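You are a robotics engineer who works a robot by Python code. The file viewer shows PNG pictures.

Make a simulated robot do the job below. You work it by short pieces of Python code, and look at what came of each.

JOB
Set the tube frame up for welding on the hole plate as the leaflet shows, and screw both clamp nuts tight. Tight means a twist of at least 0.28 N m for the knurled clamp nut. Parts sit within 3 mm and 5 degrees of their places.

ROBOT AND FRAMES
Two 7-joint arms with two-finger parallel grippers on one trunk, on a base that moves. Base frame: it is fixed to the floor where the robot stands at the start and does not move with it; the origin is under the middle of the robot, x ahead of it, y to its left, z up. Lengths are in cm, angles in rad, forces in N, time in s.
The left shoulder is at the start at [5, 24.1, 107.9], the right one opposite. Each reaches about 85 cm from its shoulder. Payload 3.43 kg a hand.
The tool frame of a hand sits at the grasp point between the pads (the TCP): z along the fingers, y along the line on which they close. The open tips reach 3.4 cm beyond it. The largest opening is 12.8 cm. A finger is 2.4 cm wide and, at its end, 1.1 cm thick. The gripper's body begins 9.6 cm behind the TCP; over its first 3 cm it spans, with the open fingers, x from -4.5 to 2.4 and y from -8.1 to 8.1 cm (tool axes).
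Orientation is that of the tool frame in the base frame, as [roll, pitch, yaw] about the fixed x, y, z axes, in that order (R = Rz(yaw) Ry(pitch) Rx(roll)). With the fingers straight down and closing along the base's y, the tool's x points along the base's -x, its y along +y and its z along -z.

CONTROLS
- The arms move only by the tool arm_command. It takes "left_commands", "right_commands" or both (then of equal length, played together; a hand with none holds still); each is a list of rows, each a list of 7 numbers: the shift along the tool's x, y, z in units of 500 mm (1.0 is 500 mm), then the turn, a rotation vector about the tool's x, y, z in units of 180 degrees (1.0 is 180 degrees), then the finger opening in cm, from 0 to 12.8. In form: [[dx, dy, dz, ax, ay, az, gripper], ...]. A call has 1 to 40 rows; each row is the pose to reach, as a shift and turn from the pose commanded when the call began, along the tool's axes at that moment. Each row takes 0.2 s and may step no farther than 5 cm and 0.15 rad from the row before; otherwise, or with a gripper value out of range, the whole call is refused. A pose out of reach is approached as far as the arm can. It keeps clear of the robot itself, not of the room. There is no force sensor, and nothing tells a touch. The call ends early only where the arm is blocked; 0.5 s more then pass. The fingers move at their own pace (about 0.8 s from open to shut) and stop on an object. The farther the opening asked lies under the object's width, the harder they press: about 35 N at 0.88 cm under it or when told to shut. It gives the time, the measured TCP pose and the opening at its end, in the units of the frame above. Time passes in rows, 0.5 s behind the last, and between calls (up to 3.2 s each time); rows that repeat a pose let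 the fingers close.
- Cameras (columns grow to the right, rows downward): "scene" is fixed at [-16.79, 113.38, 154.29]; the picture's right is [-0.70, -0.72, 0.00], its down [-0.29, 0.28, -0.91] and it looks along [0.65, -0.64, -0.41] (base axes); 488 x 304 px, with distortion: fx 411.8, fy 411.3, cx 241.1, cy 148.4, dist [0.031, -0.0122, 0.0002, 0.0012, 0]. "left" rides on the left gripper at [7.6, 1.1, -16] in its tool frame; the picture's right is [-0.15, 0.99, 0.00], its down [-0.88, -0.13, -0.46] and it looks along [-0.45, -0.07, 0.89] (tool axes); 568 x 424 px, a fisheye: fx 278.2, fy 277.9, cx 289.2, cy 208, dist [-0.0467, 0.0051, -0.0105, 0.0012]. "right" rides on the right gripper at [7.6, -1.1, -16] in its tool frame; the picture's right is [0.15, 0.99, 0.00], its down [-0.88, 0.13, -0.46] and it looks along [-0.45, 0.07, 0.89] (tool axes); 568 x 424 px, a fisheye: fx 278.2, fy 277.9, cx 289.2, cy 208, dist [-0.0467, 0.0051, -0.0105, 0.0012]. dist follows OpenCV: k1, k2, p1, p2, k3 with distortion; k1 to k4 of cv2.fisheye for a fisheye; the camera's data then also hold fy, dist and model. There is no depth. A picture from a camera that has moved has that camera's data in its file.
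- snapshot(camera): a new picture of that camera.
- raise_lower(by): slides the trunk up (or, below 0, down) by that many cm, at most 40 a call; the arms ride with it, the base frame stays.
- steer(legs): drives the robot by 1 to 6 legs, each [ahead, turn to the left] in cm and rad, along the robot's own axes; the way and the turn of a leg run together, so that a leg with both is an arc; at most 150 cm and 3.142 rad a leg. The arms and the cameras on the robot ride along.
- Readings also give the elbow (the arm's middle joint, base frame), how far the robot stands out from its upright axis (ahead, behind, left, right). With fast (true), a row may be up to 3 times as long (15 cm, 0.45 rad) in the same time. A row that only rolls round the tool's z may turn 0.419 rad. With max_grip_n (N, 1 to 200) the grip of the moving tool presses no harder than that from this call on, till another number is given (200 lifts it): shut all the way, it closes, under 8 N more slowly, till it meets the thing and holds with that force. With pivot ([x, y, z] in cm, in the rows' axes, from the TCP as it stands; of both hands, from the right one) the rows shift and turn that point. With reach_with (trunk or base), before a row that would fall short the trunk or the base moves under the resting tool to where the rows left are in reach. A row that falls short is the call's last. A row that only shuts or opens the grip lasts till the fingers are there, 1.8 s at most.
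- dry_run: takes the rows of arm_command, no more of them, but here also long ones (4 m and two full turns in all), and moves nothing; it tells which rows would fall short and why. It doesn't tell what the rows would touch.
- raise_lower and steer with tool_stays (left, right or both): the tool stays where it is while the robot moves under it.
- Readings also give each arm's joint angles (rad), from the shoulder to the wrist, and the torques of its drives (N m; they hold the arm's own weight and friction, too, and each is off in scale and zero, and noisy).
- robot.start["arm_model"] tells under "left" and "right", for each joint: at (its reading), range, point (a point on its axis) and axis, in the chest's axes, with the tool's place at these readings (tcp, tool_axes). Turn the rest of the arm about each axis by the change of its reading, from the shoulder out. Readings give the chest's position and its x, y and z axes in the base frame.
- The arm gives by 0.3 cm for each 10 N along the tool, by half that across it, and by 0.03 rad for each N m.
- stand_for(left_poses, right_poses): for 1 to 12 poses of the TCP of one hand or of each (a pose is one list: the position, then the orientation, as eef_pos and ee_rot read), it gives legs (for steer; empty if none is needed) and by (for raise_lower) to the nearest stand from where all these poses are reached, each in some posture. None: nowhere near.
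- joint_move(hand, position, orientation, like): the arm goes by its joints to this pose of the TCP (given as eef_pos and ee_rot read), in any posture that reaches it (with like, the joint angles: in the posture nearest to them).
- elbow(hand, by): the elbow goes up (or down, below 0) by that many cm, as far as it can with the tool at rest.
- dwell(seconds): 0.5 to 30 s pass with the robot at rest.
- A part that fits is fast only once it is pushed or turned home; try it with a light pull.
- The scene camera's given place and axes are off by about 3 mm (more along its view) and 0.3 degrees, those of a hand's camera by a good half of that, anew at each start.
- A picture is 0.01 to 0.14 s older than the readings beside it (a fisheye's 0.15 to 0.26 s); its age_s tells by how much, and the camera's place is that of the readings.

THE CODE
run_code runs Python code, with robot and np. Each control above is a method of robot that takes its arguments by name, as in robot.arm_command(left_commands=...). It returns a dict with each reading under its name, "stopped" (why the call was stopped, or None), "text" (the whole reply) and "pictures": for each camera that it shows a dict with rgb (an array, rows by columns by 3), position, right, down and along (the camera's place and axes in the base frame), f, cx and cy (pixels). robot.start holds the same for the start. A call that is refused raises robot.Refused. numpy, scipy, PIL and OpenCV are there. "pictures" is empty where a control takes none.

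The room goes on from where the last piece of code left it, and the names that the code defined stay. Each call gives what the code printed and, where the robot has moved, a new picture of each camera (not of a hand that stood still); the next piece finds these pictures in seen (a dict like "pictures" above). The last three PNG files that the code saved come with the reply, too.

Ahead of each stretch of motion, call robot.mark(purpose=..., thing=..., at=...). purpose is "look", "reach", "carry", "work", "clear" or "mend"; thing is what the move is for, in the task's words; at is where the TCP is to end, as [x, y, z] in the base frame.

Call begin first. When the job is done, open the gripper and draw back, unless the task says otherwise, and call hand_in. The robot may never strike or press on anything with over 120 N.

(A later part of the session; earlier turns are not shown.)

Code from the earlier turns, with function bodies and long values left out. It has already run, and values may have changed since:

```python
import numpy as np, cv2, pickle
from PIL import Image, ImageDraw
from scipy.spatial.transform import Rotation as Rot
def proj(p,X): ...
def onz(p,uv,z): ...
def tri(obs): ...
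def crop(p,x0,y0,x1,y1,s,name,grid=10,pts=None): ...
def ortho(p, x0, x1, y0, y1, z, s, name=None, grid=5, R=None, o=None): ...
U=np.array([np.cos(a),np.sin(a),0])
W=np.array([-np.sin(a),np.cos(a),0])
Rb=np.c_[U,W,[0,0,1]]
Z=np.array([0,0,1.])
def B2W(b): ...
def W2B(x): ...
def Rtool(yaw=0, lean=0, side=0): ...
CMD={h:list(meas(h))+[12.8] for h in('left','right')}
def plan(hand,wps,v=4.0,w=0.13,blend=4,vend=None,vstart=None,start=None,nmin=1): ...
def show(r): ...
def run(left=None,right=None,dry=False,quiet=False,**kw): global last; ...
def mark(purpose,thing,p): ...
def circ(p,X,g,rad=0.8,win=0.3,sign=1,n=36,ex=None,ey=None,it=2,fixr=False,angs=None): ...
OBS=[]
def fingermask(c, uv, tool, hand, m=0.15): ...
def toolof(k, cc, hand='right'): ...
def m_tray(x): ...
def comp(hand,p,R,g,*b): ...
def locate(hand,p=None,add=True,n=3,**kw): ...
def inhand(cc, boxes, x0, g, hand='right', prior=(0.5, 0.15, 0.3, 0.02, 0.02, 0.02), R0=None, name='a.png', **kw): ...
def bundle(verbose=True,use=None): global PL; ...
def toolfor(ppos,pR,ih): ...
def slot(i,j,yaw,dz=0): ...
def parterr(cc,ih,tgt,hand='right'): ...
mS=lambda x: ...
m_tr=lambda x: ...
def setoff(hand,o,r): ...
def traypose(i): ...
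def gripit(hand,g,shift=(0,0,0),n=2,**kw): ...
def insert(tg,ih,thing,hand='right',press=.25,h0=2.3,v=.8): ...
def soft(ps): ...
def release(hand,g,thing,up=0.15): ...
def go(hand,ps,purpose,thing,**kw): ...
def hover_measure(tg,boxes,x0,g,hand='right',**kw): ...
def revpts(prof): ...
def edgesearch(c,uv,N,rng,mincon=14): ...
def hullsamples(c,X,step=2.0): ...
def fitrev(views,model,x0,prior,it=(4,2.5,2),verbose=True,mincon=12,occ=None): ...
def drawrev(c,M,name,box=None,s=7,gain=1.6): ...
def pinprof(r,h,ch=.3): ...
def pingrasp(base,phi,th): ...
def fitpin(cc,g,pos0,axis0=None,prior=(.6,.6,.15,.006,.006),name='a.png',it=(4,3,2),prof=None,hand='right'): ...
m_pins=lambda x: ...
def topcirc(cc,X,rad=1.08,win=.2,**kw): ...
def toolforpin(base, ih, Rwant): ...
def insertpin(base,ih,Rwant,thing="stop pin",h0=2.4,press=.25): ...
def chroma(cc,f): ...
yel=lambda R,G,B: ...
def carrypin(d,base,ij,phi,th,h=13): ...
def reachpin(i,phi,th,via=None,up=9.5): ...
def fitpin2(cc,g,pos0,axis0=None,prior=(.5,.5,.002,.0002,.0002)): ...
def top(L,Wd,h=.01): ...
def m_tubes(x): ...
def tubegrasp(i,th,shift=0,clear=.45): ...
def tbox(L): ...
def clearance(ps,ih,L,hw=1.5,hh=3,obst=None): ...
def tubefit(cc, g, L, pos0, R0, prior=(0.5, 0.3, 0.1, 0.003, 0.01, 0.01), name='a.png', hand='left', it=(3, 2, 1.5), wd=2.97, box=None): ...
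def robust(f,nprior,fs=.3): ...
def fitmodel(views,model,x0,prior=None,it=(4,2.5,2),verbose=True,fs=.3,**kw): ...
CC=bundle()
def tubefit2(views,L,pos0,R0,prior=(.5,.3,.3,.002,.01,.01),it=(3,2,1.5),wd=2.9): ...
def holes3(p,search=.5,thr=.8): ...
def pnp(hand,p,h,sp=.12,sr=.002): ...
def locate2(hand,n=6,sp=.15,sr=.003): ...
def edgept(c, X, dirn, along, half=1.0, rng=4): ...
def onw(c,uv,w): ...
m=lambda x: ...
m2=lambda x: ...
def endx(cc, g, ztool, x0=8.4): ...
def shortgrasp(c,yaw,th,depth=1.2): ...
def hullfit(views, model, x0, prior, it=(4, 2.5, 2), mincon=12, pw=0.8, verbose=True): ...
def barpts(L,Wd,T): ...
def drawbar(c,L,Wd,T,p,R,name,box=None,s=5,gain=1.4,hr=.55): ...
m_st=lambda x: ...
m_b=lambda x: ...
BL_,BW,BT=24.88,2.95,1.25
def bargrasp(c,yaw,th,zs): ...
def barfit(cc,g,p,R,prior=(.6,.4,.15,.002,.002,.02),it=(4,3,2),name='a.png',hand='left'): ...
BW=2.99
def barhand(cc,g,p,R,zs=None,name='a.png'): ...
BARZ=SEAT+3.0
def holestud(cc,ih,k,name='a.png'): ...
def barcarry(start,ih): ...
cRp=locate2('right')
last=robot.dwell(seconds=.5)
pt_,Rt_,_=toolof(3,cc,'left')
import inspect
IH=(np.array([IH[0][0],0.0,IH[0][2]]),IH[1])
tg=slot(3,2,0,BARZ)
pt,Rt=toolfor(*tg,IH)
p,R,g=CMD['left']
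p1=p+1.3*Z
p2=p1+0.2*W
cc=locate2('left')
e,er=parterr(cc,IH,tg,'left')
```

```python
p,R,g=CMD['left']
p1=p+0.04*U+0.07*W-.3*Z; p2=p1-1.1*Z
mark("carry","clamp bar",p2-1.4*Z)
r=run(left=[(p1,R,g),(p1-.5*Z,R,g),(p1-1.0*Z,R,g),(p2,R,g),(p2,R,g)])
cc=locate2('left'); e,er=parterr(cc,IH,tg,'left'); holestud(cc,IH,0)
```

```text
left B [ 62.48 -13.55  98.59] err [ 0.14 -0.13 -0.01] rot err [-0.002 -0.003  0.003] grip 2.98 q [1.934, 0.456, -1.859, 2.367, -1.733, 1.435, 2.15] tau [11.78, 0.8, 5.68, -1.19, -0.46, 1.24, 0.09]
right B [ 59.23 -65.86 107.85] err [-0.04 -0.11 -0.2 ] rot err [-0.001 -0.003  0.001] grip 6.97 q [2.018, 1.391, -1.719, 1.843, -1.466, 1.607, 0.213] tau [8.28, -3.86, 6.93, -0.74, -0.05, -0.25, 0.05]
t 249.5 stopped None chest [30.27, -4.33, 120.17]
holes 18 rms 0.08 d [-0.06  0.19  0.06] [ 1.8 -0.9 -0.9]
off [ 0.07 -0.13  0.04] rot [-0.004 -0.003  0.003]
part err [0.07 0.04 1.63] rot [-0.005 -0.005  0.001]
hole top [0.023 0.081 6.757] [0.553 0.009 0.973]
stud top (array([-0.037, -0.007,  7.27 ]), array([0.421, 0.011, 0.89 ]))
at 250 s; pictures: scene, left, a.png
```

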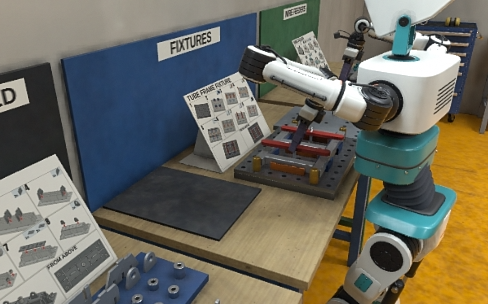

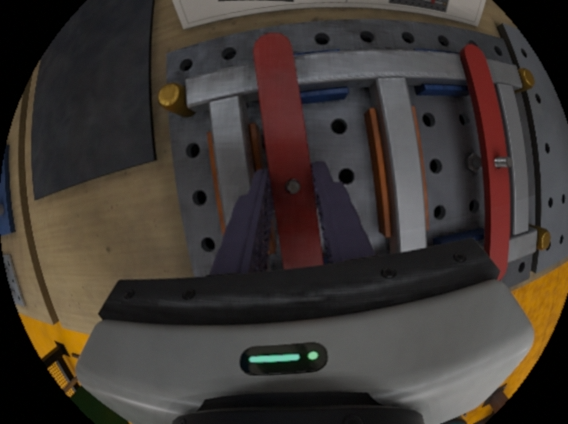

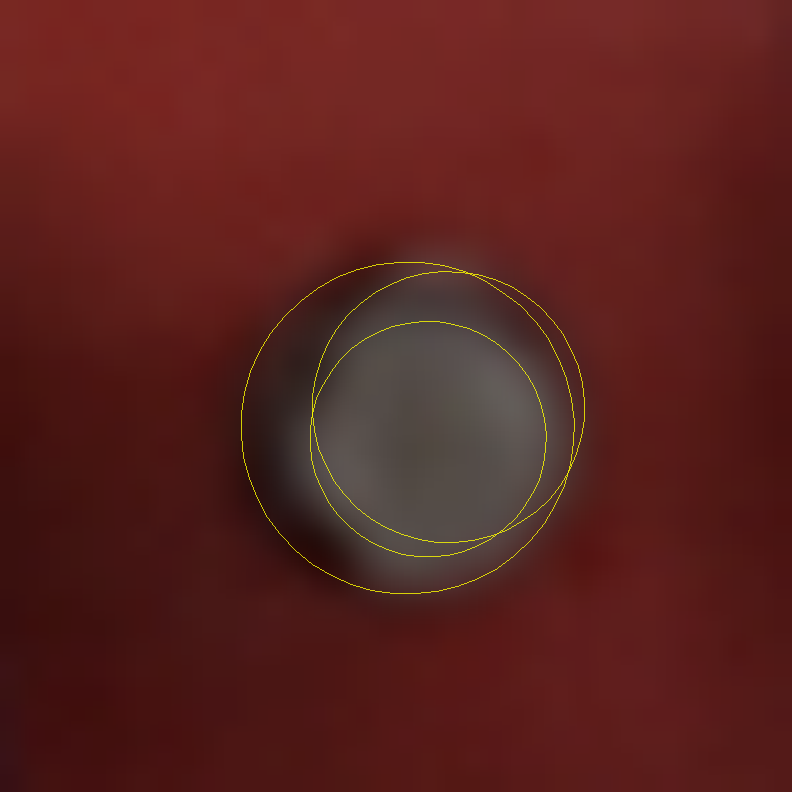

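```python
p,R,g=CMD['left']
p1=p-0.04*U-0.06*W-.25*Z; p2=p1-.75*Z
r=run(left=[(p1,R,g),(p1-.35*Z,R,g),(p1-.65*Z,R,g),(p2,R,g),(p2,R,g)])
cc=locate2('left'); e,er=parterr(cc,IH,tg,'left'); holestud(cc,IH,0)
```

```text
left B [ 62.32 -13.58  97.71] err [ 0.01 -0.1   0.11] rot err [ 0.001 -0.006  0.005] grip 2.98 q [1.929, 0.44, -1.883, 2.367, -1.756, 1.424, 2.171] tau [10.8, -0.13, 5.94, -0.39, -0.36, -0.01, 0.06]
right B [ 59.24 -65.81 107.87] err [-0.03 -0.06 -0.18] rot err [-0.003 -0.003  0.   ] grip 6.97 q [2.019, 1.389, -1.717, 1.841, -1.464, 1.611, 0.213] tau [7.89, -3.87, 6.49, -0.43, -0.09, -0.29, 0.05]
t 250.7 stopped None chest [30.28, -4.13, 119.95]
holes 17 rms 0.06 d [0.17 0.1  0.24] [ 1.5 -0.6 -0.2]
off [ 0.06 -0.08  0.05] rot [-0.001 -0.006  0.006]
part err [0.03 0.04 0.64] rot [-0.002 -0.007  0.003]
hole top [0.024 0.078 5.769] [0.552 0.012 0.834]
stud top (array([-0.031, -0.005,  7.27 ]), array([0.407, 0.015, 1.   ]))
at 251 s; pictures: scene, left, a.png
```

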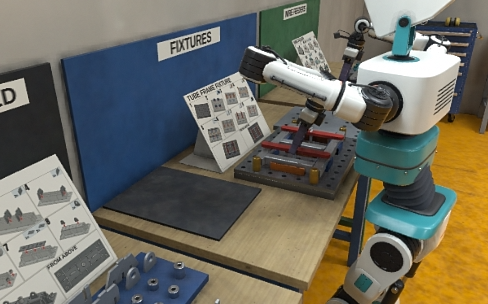

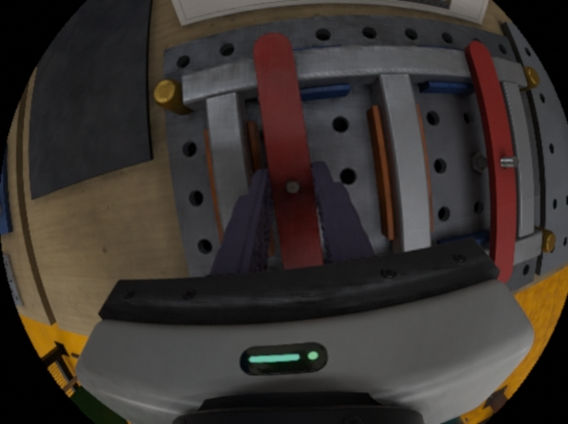

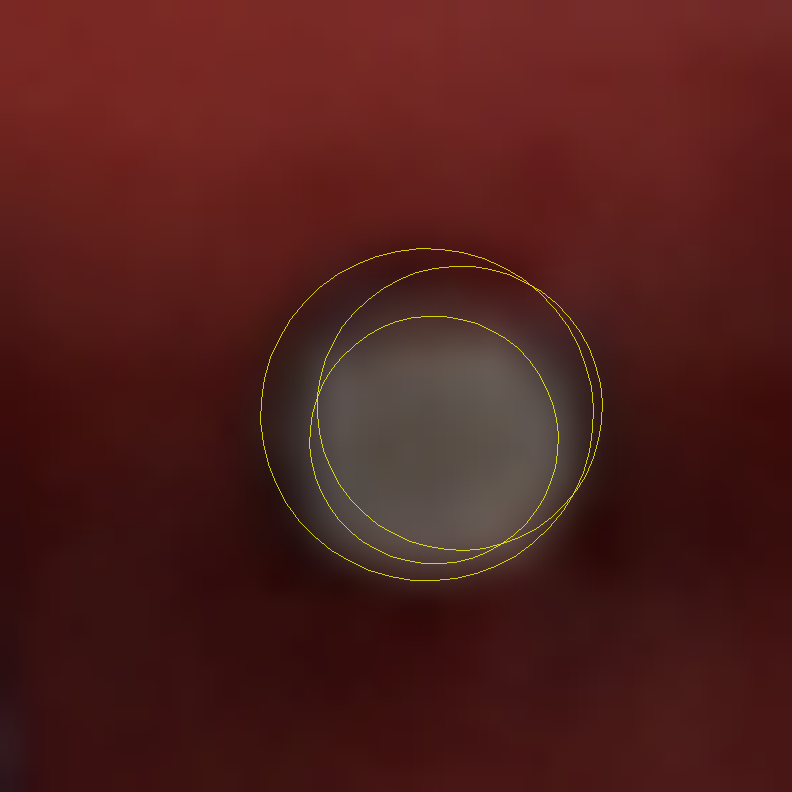

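```python
p,R,g=CMD['left']
p2=p-.78*Z-.03*W
r=run(left=[(p-.4*Z-.03*W,R,g),(p2+.08*Z,R,g),(p2,R,g),(p2,R,g)])
cc=locate2('left'); e,er=parterr(cc,IH,tg,'left')
```

```text
left B [ 62.27 -13.57  97.69] err [-0.03 -0.06  0.87] rot err [-0.005 -0.019  0.006] grip 2.98 q [1.925, 0.438, -1.885, 2.375, -1.775, 1.428, 2.187] tau [5.28, -0.87, 1.53, 0.44, 0.7, -1.55, 0.03]
right B [ 59.2  -65.76 108.09] err [-0.07 -0.02  0.04] rot err [-0.003 -0.003  0.   ] grip 6.97 q [2.018, 1.391, -1.717, 1.843, -1.464, 1.609, 0.213] tau [8.16, -4.22, 6.72, -0.72, -0.06, -0.21, 0.04]
t 251.5 stopped None chest [30.33, -4.27, 120.06]
holes 17 rms 0.07 d [0.16 0.04 0.16] [-1.8 -4.4 -0.1]
off [ 0.01 -0.05  0.82] rot [-0.003 -0.018  0.006]
part err [0.03 0.03 0.63] rot [-0.005 -0.019  0.003]
at 252 s; pictures: scene
```

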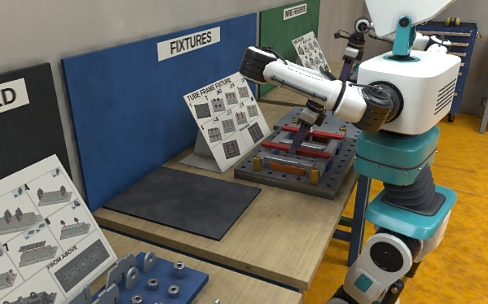

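```python
holestud(cc,IH,0)
cr=locate2('right'); Image.fromarray(cr['rgb']).resize((1136,848),Image.BICUBIC).save('b.png')
```

```text
hole top [-0.037  0.066  5.763] [0.566 0.012 0.618]
stud top (array([-0.031, -0.01 ,  7.27 ]), array([0.409, 0.015, 0.838]))
holes 12 rms 0.07 d [ 0.14 -0.03 -0.04] [ 1.7 -1.5 -1.4]
off [ 0.14 -0.02  0.13] rot [-0.    -0.005  0.001]
at 252 s; pictures: a.png, b.png
```

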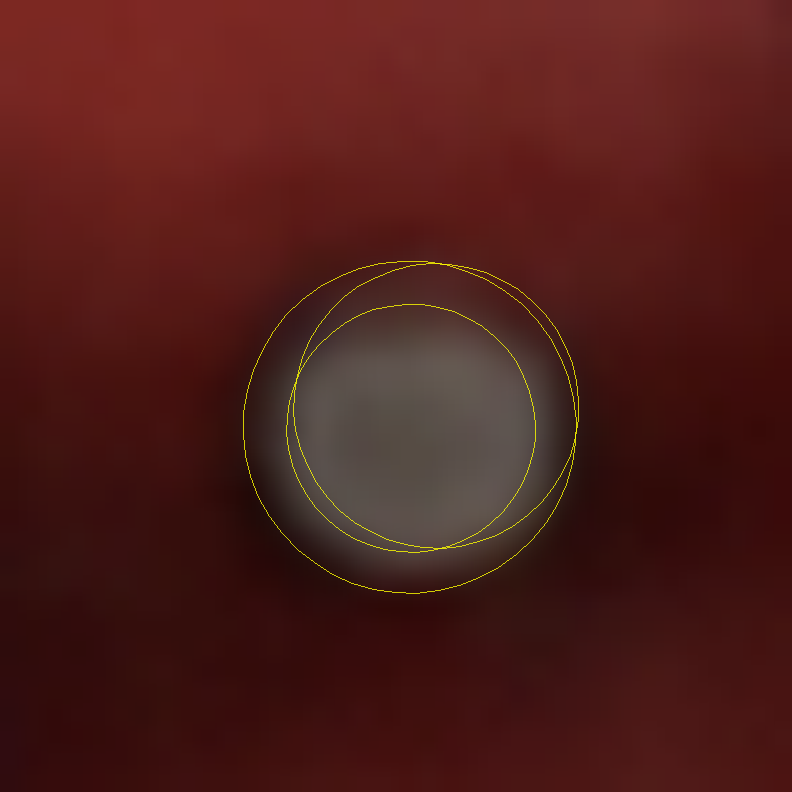

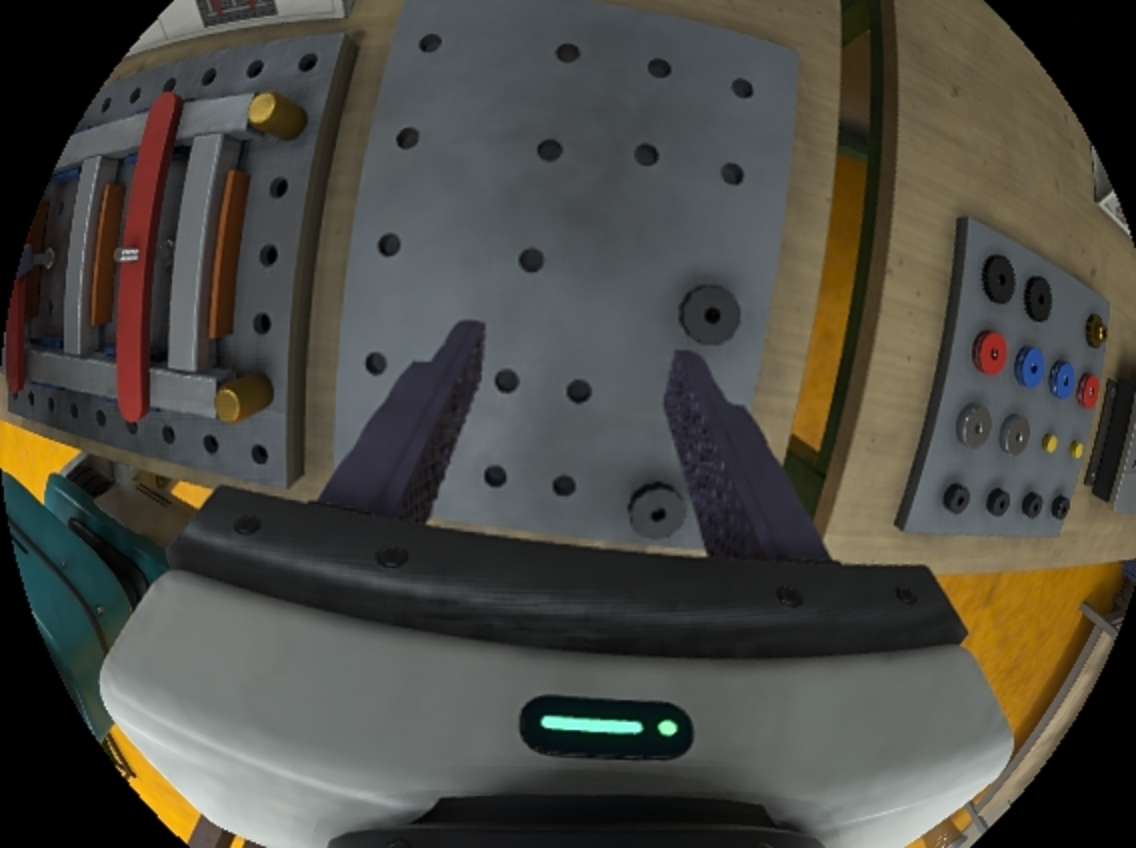

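```python
p,R,g=CMD['left']
mark("mend","clamp bar",p)
p1=p+.62*Z
r=run(left=[(p1,R,g),(p1-.06*W,R,g),(p1-.11*W,R,g),(p1-.11*W-.12*Z,R,g),(p1-.11*W-.12*Z,R,g)])
cc=locate2('left'); e,er=parterr(cc,IH,tg,'left');_=holestud(cc,IH,0)
```

```text
left B [ 62.31 -13.59  97.7 ] err [0.   0.03 0.38] rot err [ 0.001 -0.009  0.006] grip 2.98 q [1.925, 0.436, -1.881, 2.367, -1.759, 1.429, 2.173] tau [8.67, -0.97, 4.56, -0.97, -0.38, -0.93, 0.08]
right B [ 59.26 -65.74 108.06] err [-0.01  0.    0.01] rot err [-0.003 -0.003  0.   ] grip 6.97 q [2.019, 1.389, -1.717, 1.841, -1.464, 1.611, 0.213] tau [7.98, -4.26, 6.78, -0.49, -0.06, -0.28, 0.1]
t 252.6 stopped None chest [30.36, -4.23, 120.04]
holes 17 rms 0.06 d [0.02 0.03 0.15] [0.6 0.5 0.1]
off [0.04 0.06 0.32] rot [-0.002 -0.01   0.005]
part err [0.02 0.04 0.62] rot [-0.003 -0.012  0.003]
hole top [0.012 0.049 5.754] [0.572 0.011 0.725]
stud top (array([-0.027,  0.02 ,  7.27 ]), array([0.426, 0.017, 0.838]))
at 253 s; pictures: scene, a.png
```

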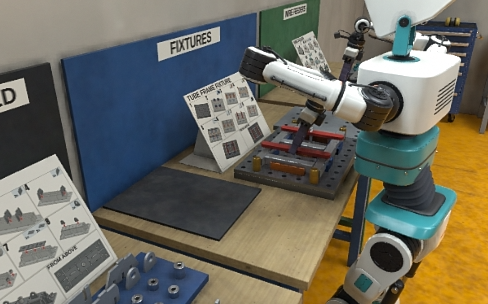

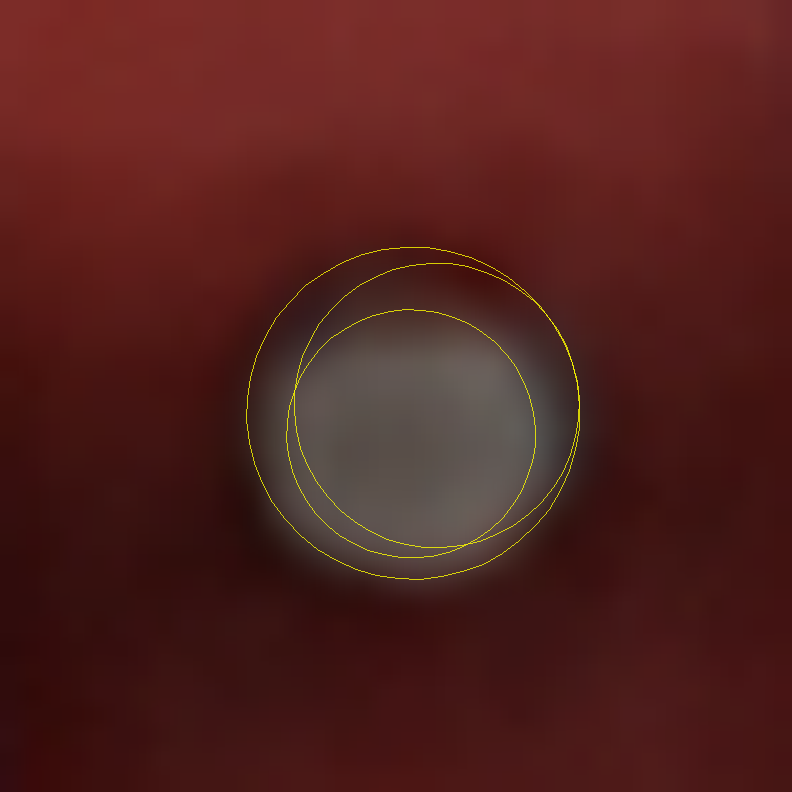

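```python
cc=locate2('left',10);pt_,Rt_,_=toolof(3,cc,'left');pp=pt_+Rt_@IH[0];pR=Rt_@IH[1]
p2,R2_,ih2,c=barfit(cc,2.98,pp,pR,prior=(.6,.4,.6,.02,.02,.02),name='a.png')
print(W2B(p2-tg[0]),Rb.T@Rot.from_matrix(R2_@tg[1].T).as_rotvec(),ih2[0])
cr=locate2('right',10)
drawbar(cr,BL_,BW,BT,pp,pR,'b.png',box=(0,110,70,220),s=9,gain=1.8)
drawbar(cr,BL_,BW,BT,tg[0],tg[1],'c.png',box=(0,110,70,220),s=9,gain=1.8)
```

```text
holes 18 rms 0.1 d [0.02 0.03 0.15] [0.5 0.7 0.1]
off [0.04 0.06 0.32] rot [-0.002 -0.01   0.005]
n 213 med 0.1 in 1.0
bar shift [-0.09  0.02  0.48] [-0.001  0.008 -0.003] hole (array([ 0.02, -0.03,  1.25]), array([0.671, 0.01 , 0.782]))
[-0.077  0.055  1.11 ] [-0.004 -0.004  0.   ] [-0.61  -0.017  3.495]
holes 12 rms 0.06 d [ 0.24 -0.13  0.09] [ 1.2 -1.6 -0.7]
off [ 0.23 -0.04  0.11] rot [ 0.    -0.004  0.001]
at 253 s; pictures: a.png, b.png, c.png
```

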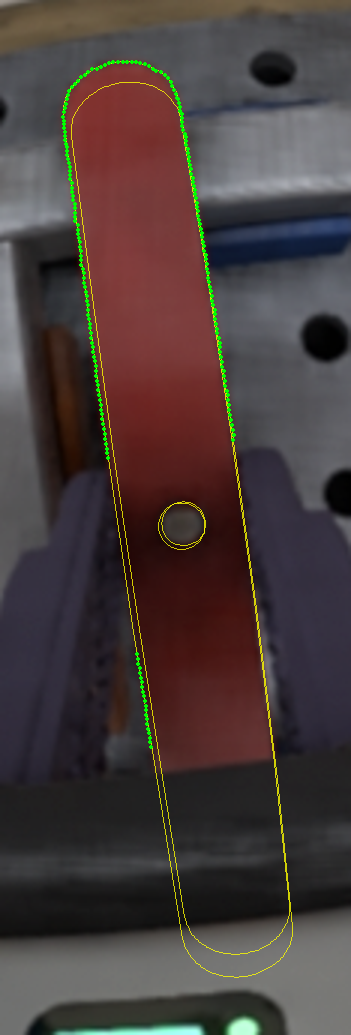

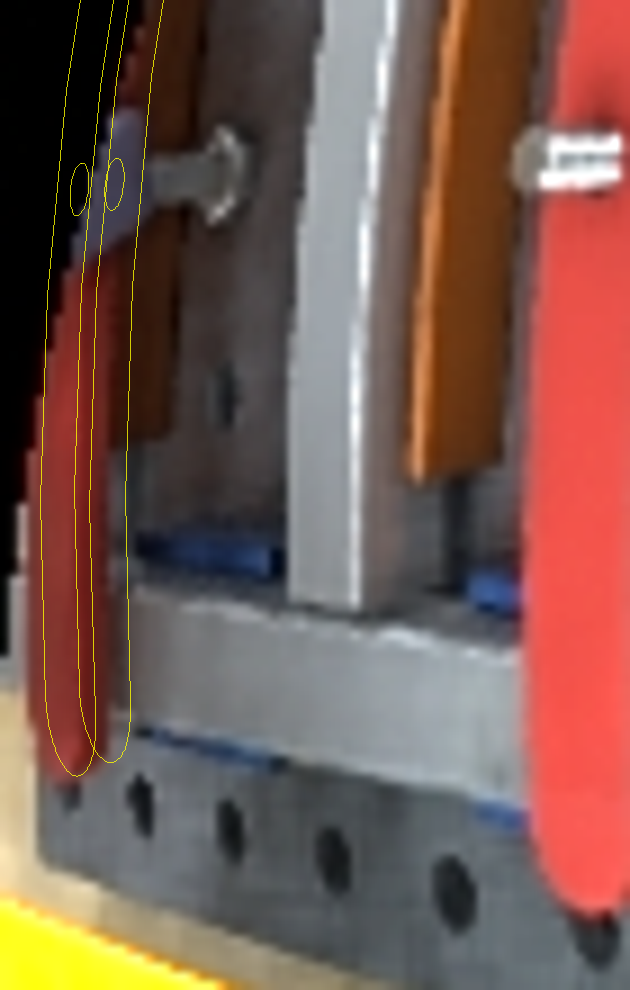

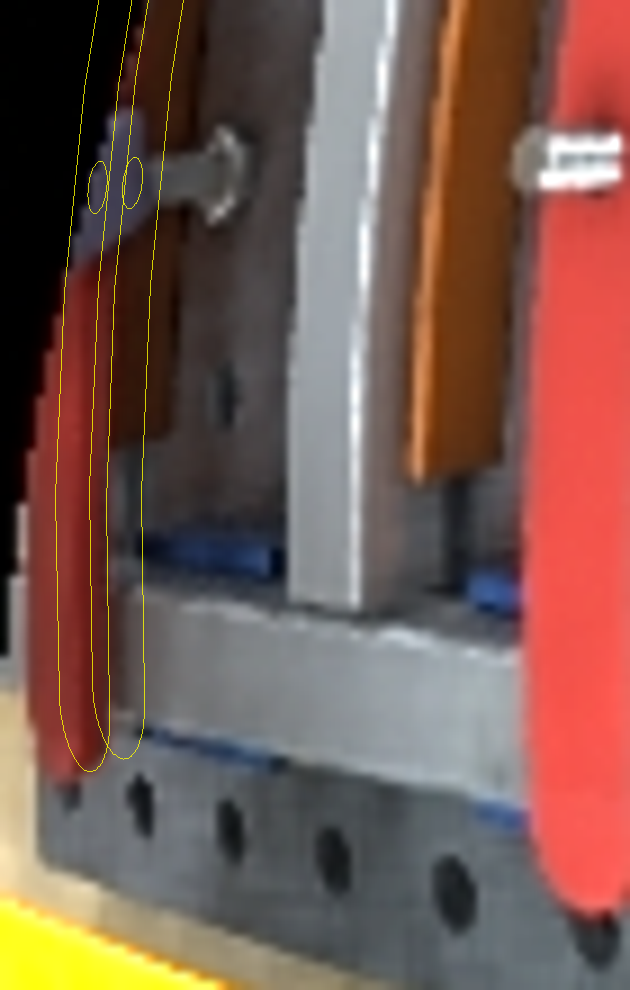

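```python
IH=(np.array([-.6,0,3.53]),ih2[1])
for k in range(3):
    cc=locate2('left',8);e,er=parterr(cc,IH,tg,'left');_=holestud(cc,IH,0)
    pt_,Rt_,_=toolof(3,cc,'left');pp=pt_+Rt_@IH[0];pR=Rt_@IH[1]
    p2,R2_,ih2,c=barfit(cc,2.98,np.r_[pp[:2],tg[0][2]+1.05],pR,prior=(.6,.4,.005,.02,.02,.02),name=None);print(W2B(p2-tg[0]))
```

```text
holes 18 rms 0.13 d [0.02 0.02 0.15] [0.4 0.6 0.1]
off [0.04 0.06 0.32] rot [-0.002 -0.01   0.005]
part err [-0.06  0.04  1.08] rot [-0.004 -0.004  0.   ]
hole top [0.03  0.04  6.212] [0.554 0.017 0.726]
stud top (array([-0.028,  0.016,  7.27 ]), array([0.425, 0.021, 0.865]))
n 213 med 0.134 in 1.0
bar shift [-0.02  0.03  0.  ] [ 0.001 -0.004 -0.001] hole (array([ 0.03, -0.03,  1.25]), array([0.665, 0.015, 0.756]))
[-0.073  0.063  1.05 ]
holes 17 rms 0.06 d [0.03 0.02 0.15] [ 0.3  0.2 -0. ]
off [0.04 0.05 0.32] rot [-0.001 -0.01   0.005]
part err [-0.05  0.03  1.08] rot [-0.004 -0.004  0.   ]
hole top [0.019 0.037 6.21 ] [0.549 0.024 0.726]
stud top (array([-0.02 ,  0.011,  7.27 ]), array([0.425, 0.019, 0.838]))
n 213 med 0.119 in 1.0
bar shift [-0.02  0.03  0.  ] [ 0.002 -0.004 -0.001] hole (array([ 0.04, -0.02,  1.25]), array([0.659, 0.013, 0.809]))
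[-0.074  0.061  1.05 ]
holes 17 rms 0.05 d [0.03 0.02 0.15] [0.5 0.4 0. ]
off [0.04 0.05 0.32] rot [-0.001 -0.01   0.005]
part err [-0.06  0.04  1.08] rot [-0.004 -0.004  0.   ]
hole top [0.022 0.04  6.208] [0.545 0.016 0.725]
stud top (array([-0.023,  0.014,  7.27 ]), array([0.427, 0.018, 0.838]))
n 213 med 0.124 in 1.0
bar shift [-0.02  0.02  0.  ] [ 0.001 -0.004 -0.001] hole (array([ 0.02, -0.03,  1.25]), array([0.665, 0.018, 0.727]))
[-0.073  0.06   1.05 ]
at 253 s; pictures: a.png
```

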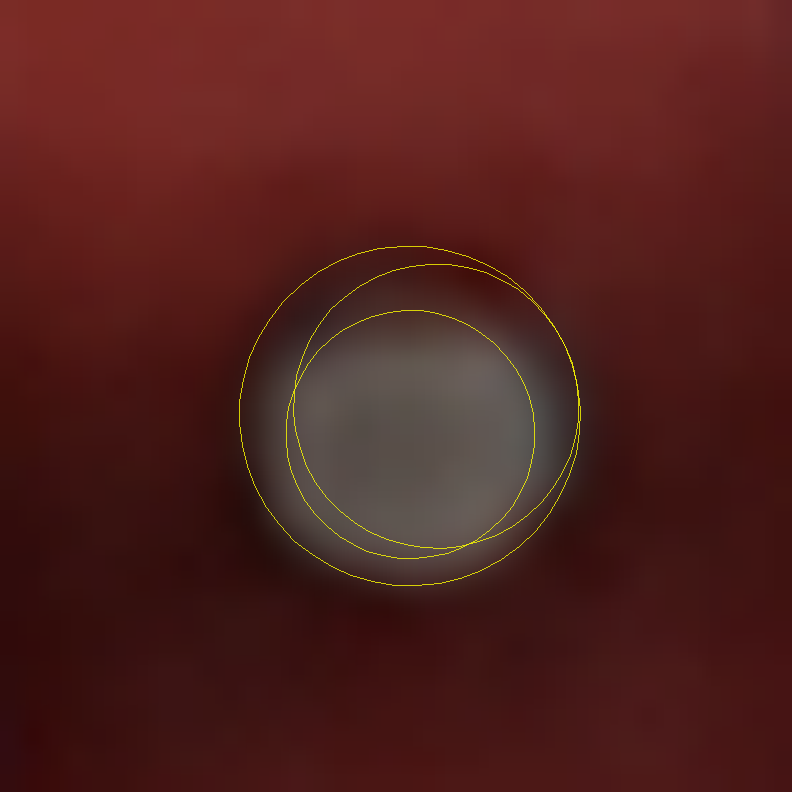

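```python
p,R,g=CMD['left']
p1=p+.17*Z-.05*W
r=run(left=[(p1,R,g),(p1-.05*W+.01*U,R,g),(p1-.05*W+.02*U-.1*Z,R,g),(p1-.05*W+.02*U-.25*Z,R,g),(p1-.05*W+.02*U-.25*Z,R,g)])
cc=locate2('left'); e,er=parterr(cc,IH,tg,'left');_=holestud(cc,IH,0)
```

```text
left B [ 62.39 -13.63  97.17] err [ 0.06  0.09 -0.07] rot err [0.004 0.    0.006] grip 2.98 q [1.913, 0.431, -1.89, 2.358, -1.768, 1.422, 2.173] tau [12.18, 0.26, 7.29, -1.4, -1.25, -0.12, 0.13]
right B [ 59.31 -65.65 108.13] err [0.04 0.09 0.08] rot err [-0.003 -0.003  0.   ] grip 6.97 q [2.019, 1.389, -1.717, 1.841, -1.464, 1.611, 0.213] tau [8.1, -4.35, 6.67, -0.47, -0.06, -0.26, 0.04]
t 253.9 stopped None chest [30.41, -4.1, 120.06]
holes 17 rms 0.05 d [ 0.04 -0.06  0.17] [ 2.3 -2.9 -0.9]
off [ 0.05  0.01 -0.08] rot [ 0.003 -0.003  0.006]
part err [-0.05 -0.09  0.59] rot [0.001 0.003 0.001]
hole top [ 0.027 -0.062  5.724] [0.555 0.016 0.673]
stud top (array([ 0.   , -0.024,  7.27 ]), array([0.426, 0.009, 0.783]))
at 254 s; pictures: scene, left, a.png
```

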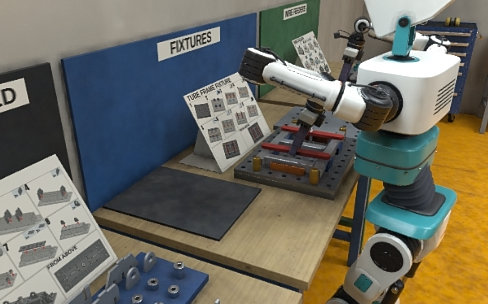

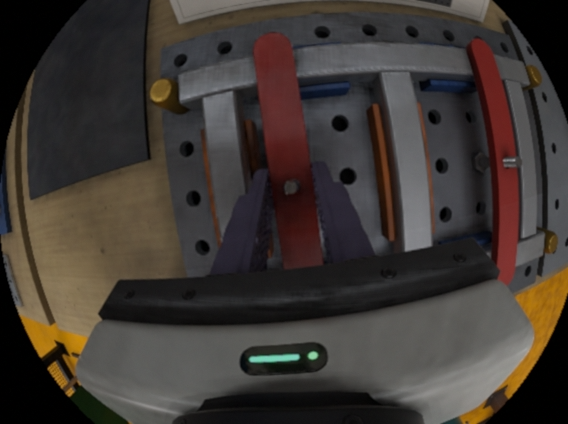

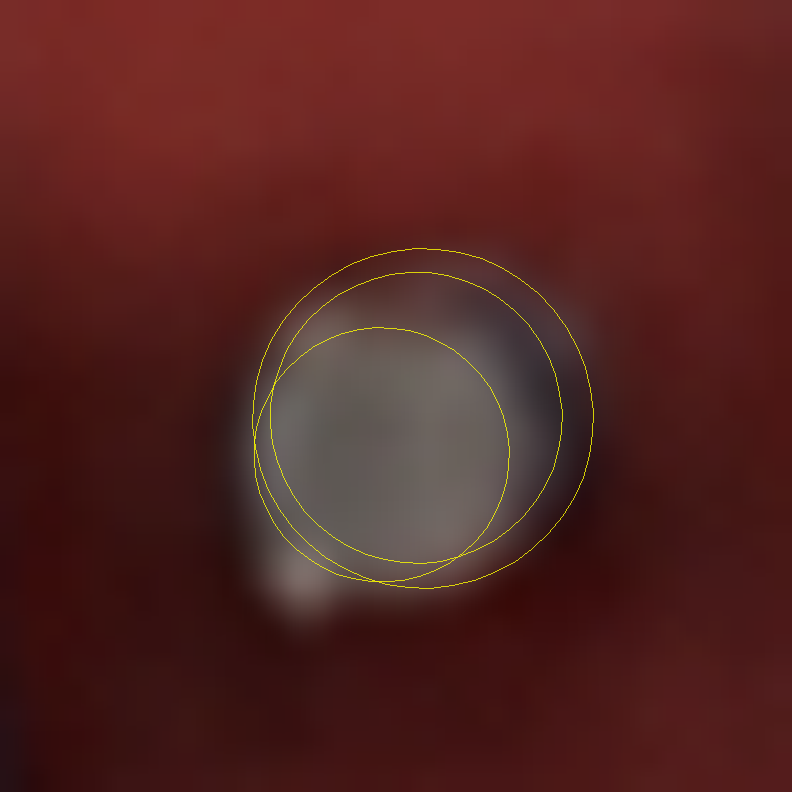

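```python
p,R,g=CMD['left']
p2=p-.72*Z+.05*W
mark("carry","clamp bar",p2)
r=run(left=[(p-.35*Z+.05*W,R,g),(p2+.08*Z,R,g),(p2,R,g)])
cc=locate2('left'); e,er=parterr(cc,IH,tg,'left')
```

```text
left B [ 62.38 -13.74  96.82] err [ 0.05 -0.07  0.3 ] rot err [ 0.004 -0.009  0.005] grip 2.98 q [1.902, 0.426, -1.902, 2.361, -1.794, 1.422, 2.187] tau [9.53, 0.25, 5.28, -0.86, -0.32, -0.43, 0.05]
right B [ 59.28 -65.67 108.13] err [0.02 0.07 0.08] rot err [-0.003 -0.003  0.   ] grip 6.97 q [2.019, 1.389, -1.717, 1.843, -1.464, 1.611, 0.213] tau [8.16, -3.94, 6.69, -0.36, -0.1, -0.33, 0.05]
t 254.7 stopped None chest [30.39, -4.13, 120.08]
holes 17 rms 0.06 d [-0.04  0.15  0.12] [ 3.  -0.4 -1.4]
off [ 0.06 -0.02  0.12] rot [ 0.    -0.011  0.005]
part err [-0.01 -0.08  0.09] rot [-0.003 -0.005 -0.   ]
at 255 s; pictures: scene, left
```

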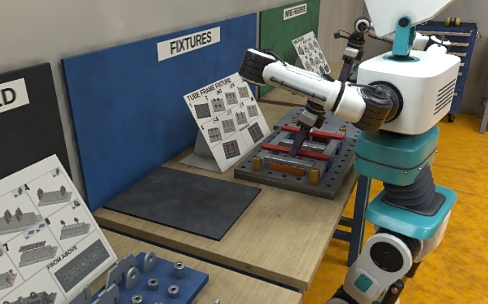

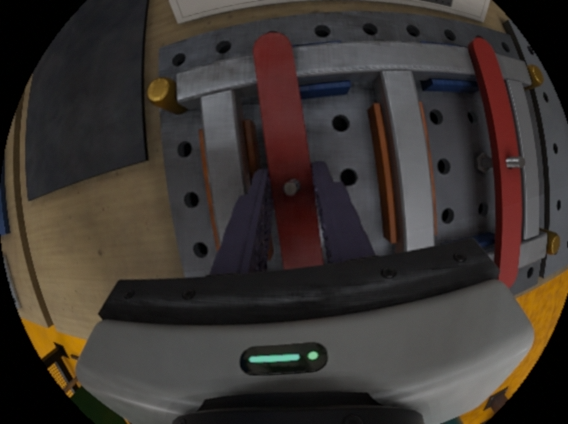

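```python
release('left',4.3,"clamp bar",up=.2)
cr=locate2('right',12)
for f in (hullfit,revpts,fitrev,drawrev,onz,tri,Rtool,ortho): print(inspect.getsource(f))
im=np.clip(cr['rgb'].astype(float)*2.2,0,255).astype(np.uint8)
crop(im,330,132,380,182,14,'a.png');crop(im,303,230,353,280,14,'b.png')
print(type(OBS),len(OBS),type(CC),len(CC))
```

```text
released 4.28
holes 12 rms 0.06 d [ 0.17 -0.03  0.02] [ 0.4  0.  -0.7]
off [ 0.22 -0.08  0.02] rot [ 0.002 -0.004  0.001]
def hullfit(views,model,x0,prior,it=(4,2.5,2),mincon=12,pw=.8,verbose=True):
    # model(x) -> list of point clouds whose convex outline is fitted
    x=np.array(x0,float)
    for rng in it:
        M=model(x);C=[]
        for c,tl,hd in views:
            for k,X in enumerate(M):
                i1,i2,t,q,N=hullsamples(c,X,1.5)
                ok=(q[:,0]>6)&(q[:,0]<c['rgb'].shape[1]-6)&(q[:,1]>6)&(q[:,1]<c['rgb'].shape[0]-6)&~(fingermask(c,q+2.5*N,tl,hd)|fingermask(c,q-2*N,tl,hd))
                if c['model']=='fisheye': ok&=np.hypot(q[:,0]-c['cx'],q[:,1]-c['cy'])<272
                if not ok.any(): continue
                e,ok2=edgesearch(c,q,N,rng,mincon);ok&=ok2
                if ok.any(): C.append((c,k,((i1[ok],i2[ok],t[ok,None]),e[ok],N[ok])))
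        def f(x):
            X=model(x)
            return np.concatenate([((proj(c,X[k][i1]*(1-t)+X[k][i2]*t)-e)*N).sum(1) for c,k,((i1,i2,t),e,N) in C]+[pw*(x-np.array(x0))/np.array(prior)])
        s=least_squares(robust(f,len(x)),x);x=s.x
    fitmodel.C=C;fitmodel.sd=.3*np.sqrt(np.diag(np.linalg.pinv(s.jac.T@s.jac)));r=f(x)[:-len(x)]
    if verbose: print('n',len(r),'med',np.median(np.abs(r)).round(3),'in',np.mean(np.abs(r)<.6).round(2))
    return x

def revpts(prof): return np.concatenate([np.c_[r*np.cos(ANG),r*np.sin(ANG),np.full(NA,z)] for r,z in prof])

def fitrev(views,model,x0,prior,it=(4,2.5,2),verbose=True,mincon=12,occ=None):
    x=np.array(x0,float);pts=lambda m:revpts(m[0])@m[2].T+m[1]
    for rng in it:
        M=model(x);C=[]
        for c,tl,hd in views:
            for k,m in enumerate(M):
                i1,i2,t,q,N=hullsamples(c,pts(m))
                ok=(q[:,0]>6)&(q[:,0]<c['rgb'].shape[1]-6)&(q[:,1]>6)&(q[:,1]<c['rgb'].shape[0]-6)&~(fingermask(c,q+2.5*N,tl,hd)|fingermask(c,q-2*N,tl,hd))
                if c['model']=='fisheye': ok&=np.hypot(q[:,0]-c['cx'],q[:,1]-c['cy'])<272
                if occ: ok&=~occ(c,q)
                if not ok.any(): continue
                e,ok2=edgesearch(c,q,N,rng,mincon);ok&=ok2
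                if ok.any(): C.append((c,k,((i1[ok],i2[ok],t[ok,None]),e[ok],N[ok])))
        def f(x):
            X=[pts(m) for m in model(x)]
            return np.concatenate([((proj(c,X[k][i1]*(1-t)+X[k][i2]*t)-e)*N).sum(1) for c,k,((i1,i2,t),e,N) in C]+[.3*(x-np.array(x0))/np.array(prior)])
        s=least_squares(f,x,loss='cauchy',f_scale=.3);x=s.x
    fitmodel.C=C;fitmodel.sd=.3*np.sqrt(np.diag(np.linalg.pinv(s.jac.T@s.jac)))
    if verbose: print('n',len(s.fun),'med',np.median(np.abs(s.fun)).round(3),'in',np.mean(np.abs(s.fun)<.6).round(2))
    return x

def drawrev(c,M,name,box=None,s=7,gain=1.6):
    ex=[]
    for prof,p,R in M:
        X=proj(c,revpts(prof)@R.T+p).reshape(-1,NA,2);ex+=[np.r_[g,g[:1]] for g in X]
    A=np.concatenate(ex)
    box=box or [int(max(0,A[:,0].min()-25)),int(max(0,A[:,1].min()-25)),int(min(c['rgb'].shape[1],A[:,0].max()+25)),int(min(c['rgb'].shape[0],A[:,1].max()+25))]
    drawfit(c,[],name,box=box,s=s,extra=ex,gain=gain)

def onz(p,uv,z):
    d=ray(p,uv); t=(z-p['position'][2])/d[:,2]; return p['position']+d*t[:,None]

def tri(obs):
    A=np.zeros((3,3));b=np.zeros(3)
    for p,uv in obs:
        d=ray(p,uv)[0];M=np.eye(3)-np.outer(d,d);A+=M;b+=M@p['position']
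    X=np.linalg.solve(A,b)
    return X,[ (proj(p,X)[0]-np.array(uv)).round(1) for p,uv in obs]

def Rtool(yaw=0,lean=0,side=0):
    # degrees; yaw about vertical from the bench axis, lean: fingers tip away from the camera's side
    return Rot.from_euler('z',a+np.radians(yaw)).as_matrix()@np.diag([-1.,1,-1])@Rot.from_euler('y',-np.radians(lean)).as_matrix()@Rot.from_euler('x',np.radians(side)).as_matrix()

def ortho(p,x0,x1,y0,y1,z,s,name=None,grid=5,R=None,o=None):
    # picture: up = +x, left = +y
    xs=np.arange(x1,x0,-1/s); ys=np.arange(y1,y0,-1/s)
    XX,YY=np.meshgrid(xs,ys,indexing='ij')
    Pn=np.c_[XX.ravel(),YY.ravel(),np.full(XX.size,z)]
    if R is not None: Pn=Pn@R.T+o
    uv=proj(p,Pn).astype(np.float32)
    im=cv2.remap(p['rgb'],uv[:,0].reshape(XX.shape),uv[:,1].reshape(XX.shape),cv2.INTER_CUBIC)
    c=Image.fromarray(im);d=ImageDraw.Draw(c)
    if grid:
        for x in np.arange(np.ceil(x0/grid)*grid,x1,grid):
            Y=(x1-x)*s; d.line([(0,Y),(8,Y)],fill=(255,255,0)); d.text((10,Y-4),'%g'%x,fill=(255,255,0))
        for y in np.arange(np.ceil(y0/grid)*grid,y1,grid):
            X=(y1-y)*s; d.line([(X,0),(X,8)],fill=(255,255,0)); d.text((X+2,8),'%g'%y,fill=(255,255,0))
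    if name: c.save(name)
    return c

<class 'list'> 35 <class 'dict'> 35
at 256 s; pictures: scene, left, a.png, b.png
```

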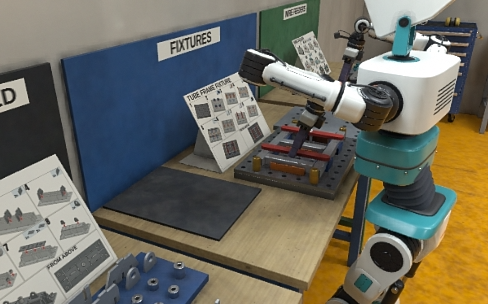

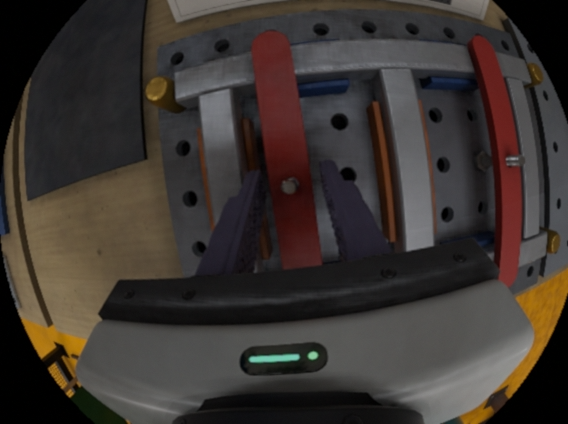

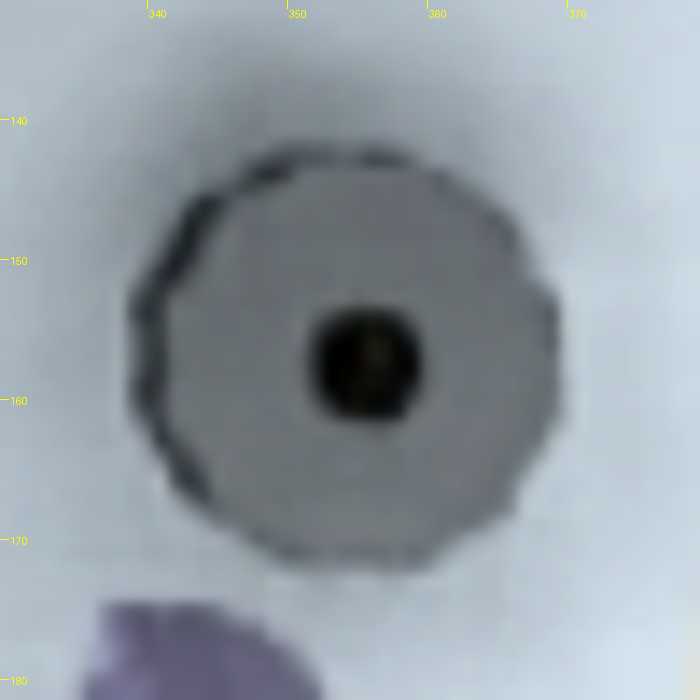

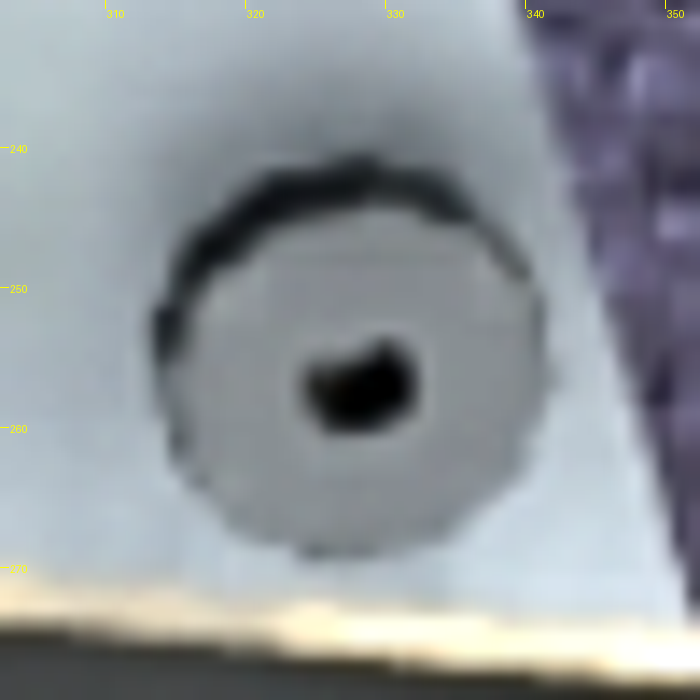

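```python
NUT0=[B2W([62.8,-76,0])+Z*88.5,B2W([48.2,-74.8,0])+Z*88.5]
print(list(CC.keys())); print([type(o) for o in OBS[:2]], OBS[0] if not isinstance(OBS[0],dict) else OBS[0].keys()) if False else None
tiles=[]
allc=list(CC.items())+[('cRp',cRp),('cr',cr)]
for nm,c in allc:
    for k in range(2):
        X=NUT0[k];d=X-c['position']
        if d@c['along']<5: continue
        uv=proj(c,X)[0];u,v=uv.astype(int)
        if not(25<u<543 and 25<v<399) or np.hypot(u-289,v-208)>262: continue
        t=Image.fromarray(np.clip(c['rgb'][v-25:v+25,u-25:u+25]*2.,0,255).astype(np.uint8)).resize((200,200),Image.BICUBIC)
        ImageDraw.Draw(t).text((2,2),f'{nm} n{k} el{np.degrees(np.arcsin(-d[2]/np.linalg.norm(d))):.0f} d{np.linalg.norm(d):.0f}',fill=(255,255,0));tiles.append(t)
n=len(tiles);S=Image.new('RGB',(200*6,200*((n+5)//6)))
for i,t in enumerate(tiles): S.paste(t,(200*(i%6),200*(i//6)))
S.save('a.png')
```

```text
[0, 1, 2, 3, 4, 5, 6, 7, 8, 9, 10, 11, 12, 13, 14, 15, 16, 17, 18, 19, 20, 21, 22, 23, 24, 25, 26, 27, 28, 29, 30, 31, 32, 33, 34]
at 256 s; pictures: a.png
```

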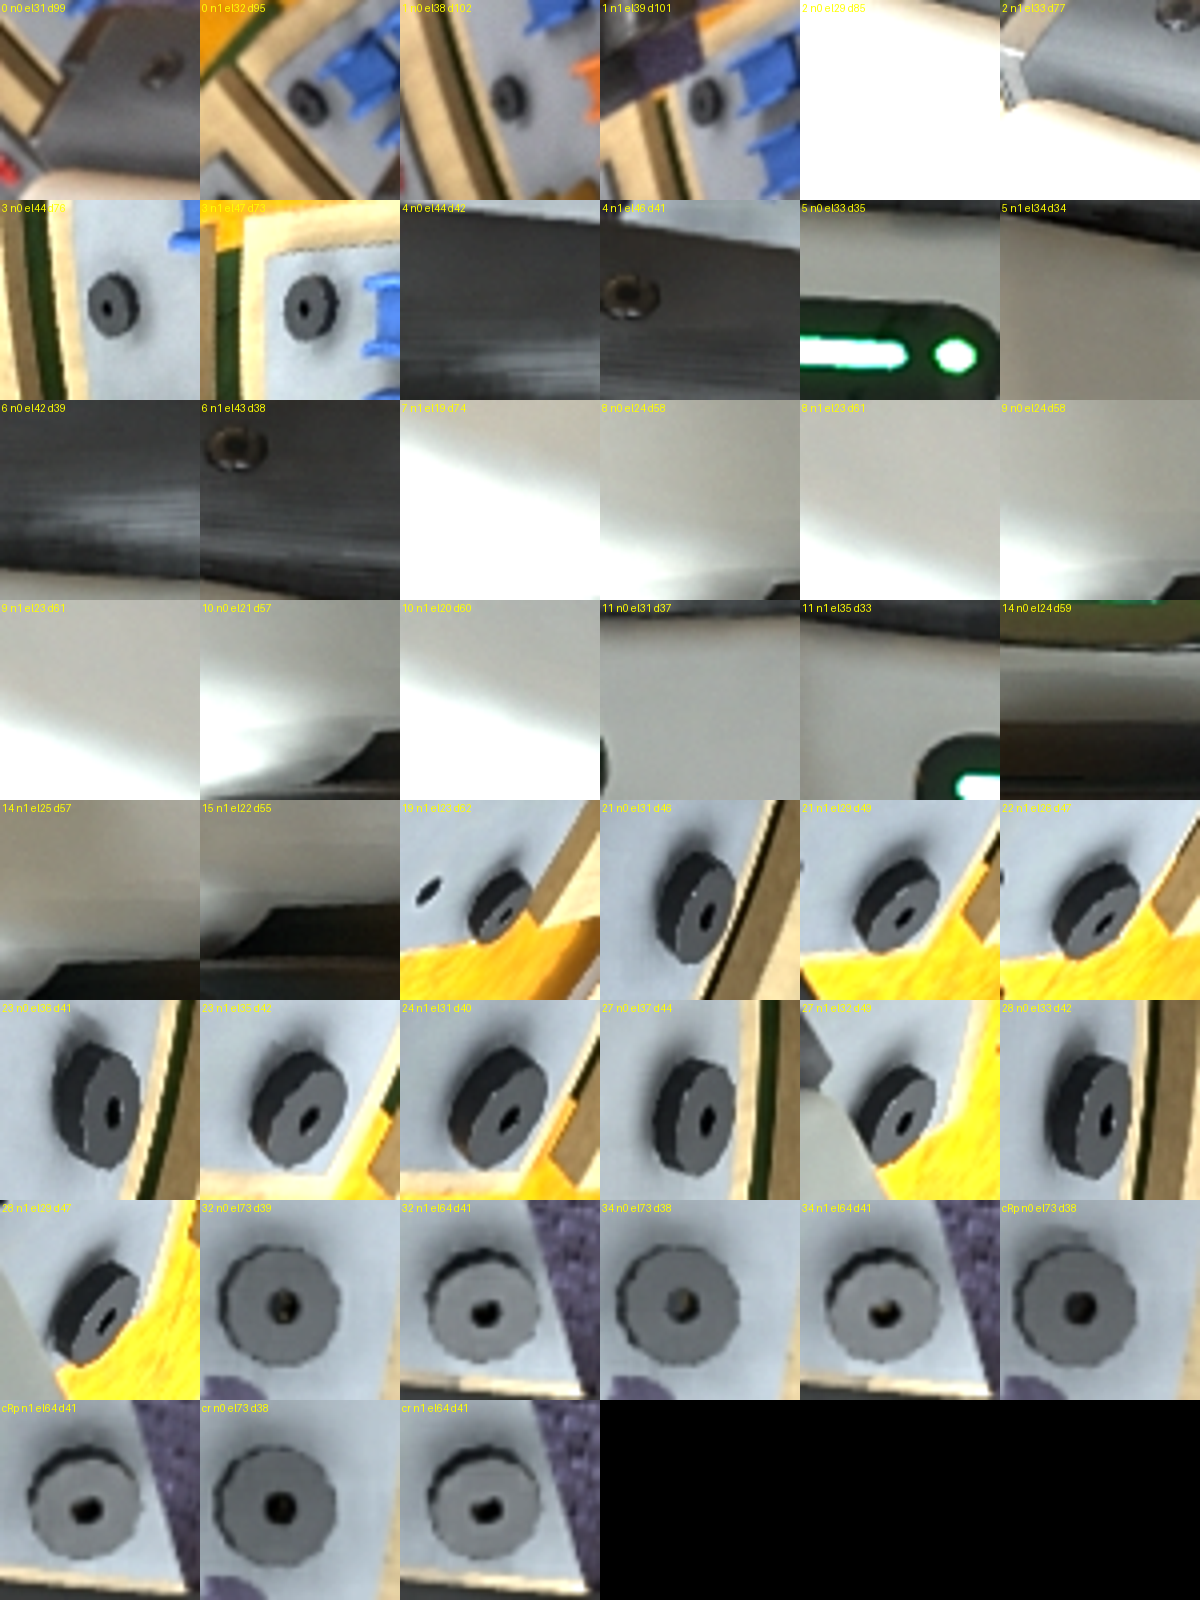

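```python
pick={0:[21,23,27,28,32,34],1:[21,22,23,24,27,28,32,34]}
NUT=[]
for k in range(2):
    views=[(CC[i],None,'right') for i in pick[k]]+[(cr,None,'right')]
    _fm=fingermask
    fingermask=lambda c,q,tl,hd:np.zeros(len(q),bool)
    mdl=lambda x:[revpts([(x[3],0),(x[3],x[4])])+np.r_[NUT0[k][:2],87.75]+x[:3]]
    x=hullfit(views,mdl,[0,0,0,2,1.3],[1,1,1,.5,1],it=(3,2,1.5))
    fingermask=_fm
    P=np.r_[NUT0[k][:2],87.75]+x[:3];NUT.append(P);print(k,W2B(P).round(2),x[3:].round(3),fitmodel.sd.round(3))
    drawrev(CC[23],[([(x[3],0),(x[3],x[4])],P,np.eye(3))],'ab'[k]+'.png',s=10,gain=2.5)
    for c in (cr,CC[32],CC[34]):
        h=circ(c,P+x[4]*Z,c['rgb'].astype(np.float32).mean(2),rad=.5,win=.25,sign=1,it=3);print('  hole',h and (W2B(h[0]-P).round(2),np.round(h[1:],3)))
```

```text
n 334 med 0.447 in 0.62
0 [ 62.51 -75.28  87.92] [1.964 1.459] [0.007 0.013 0.019 0.007 0.025]
  hole None
  hole (array([0.05, 0.16, 1.46]), array([0.556, 0.014, 0.919]))
  hole None
n 398 med 0.393 in 0.73
1 [ 48.11 -74.25  88.08] [1.998 1.338] [0.006 0.019 0.017 0.006 0.018]
  hole None
  hole None
  hole None
at 256 s; pictures: a.png, b.png
```

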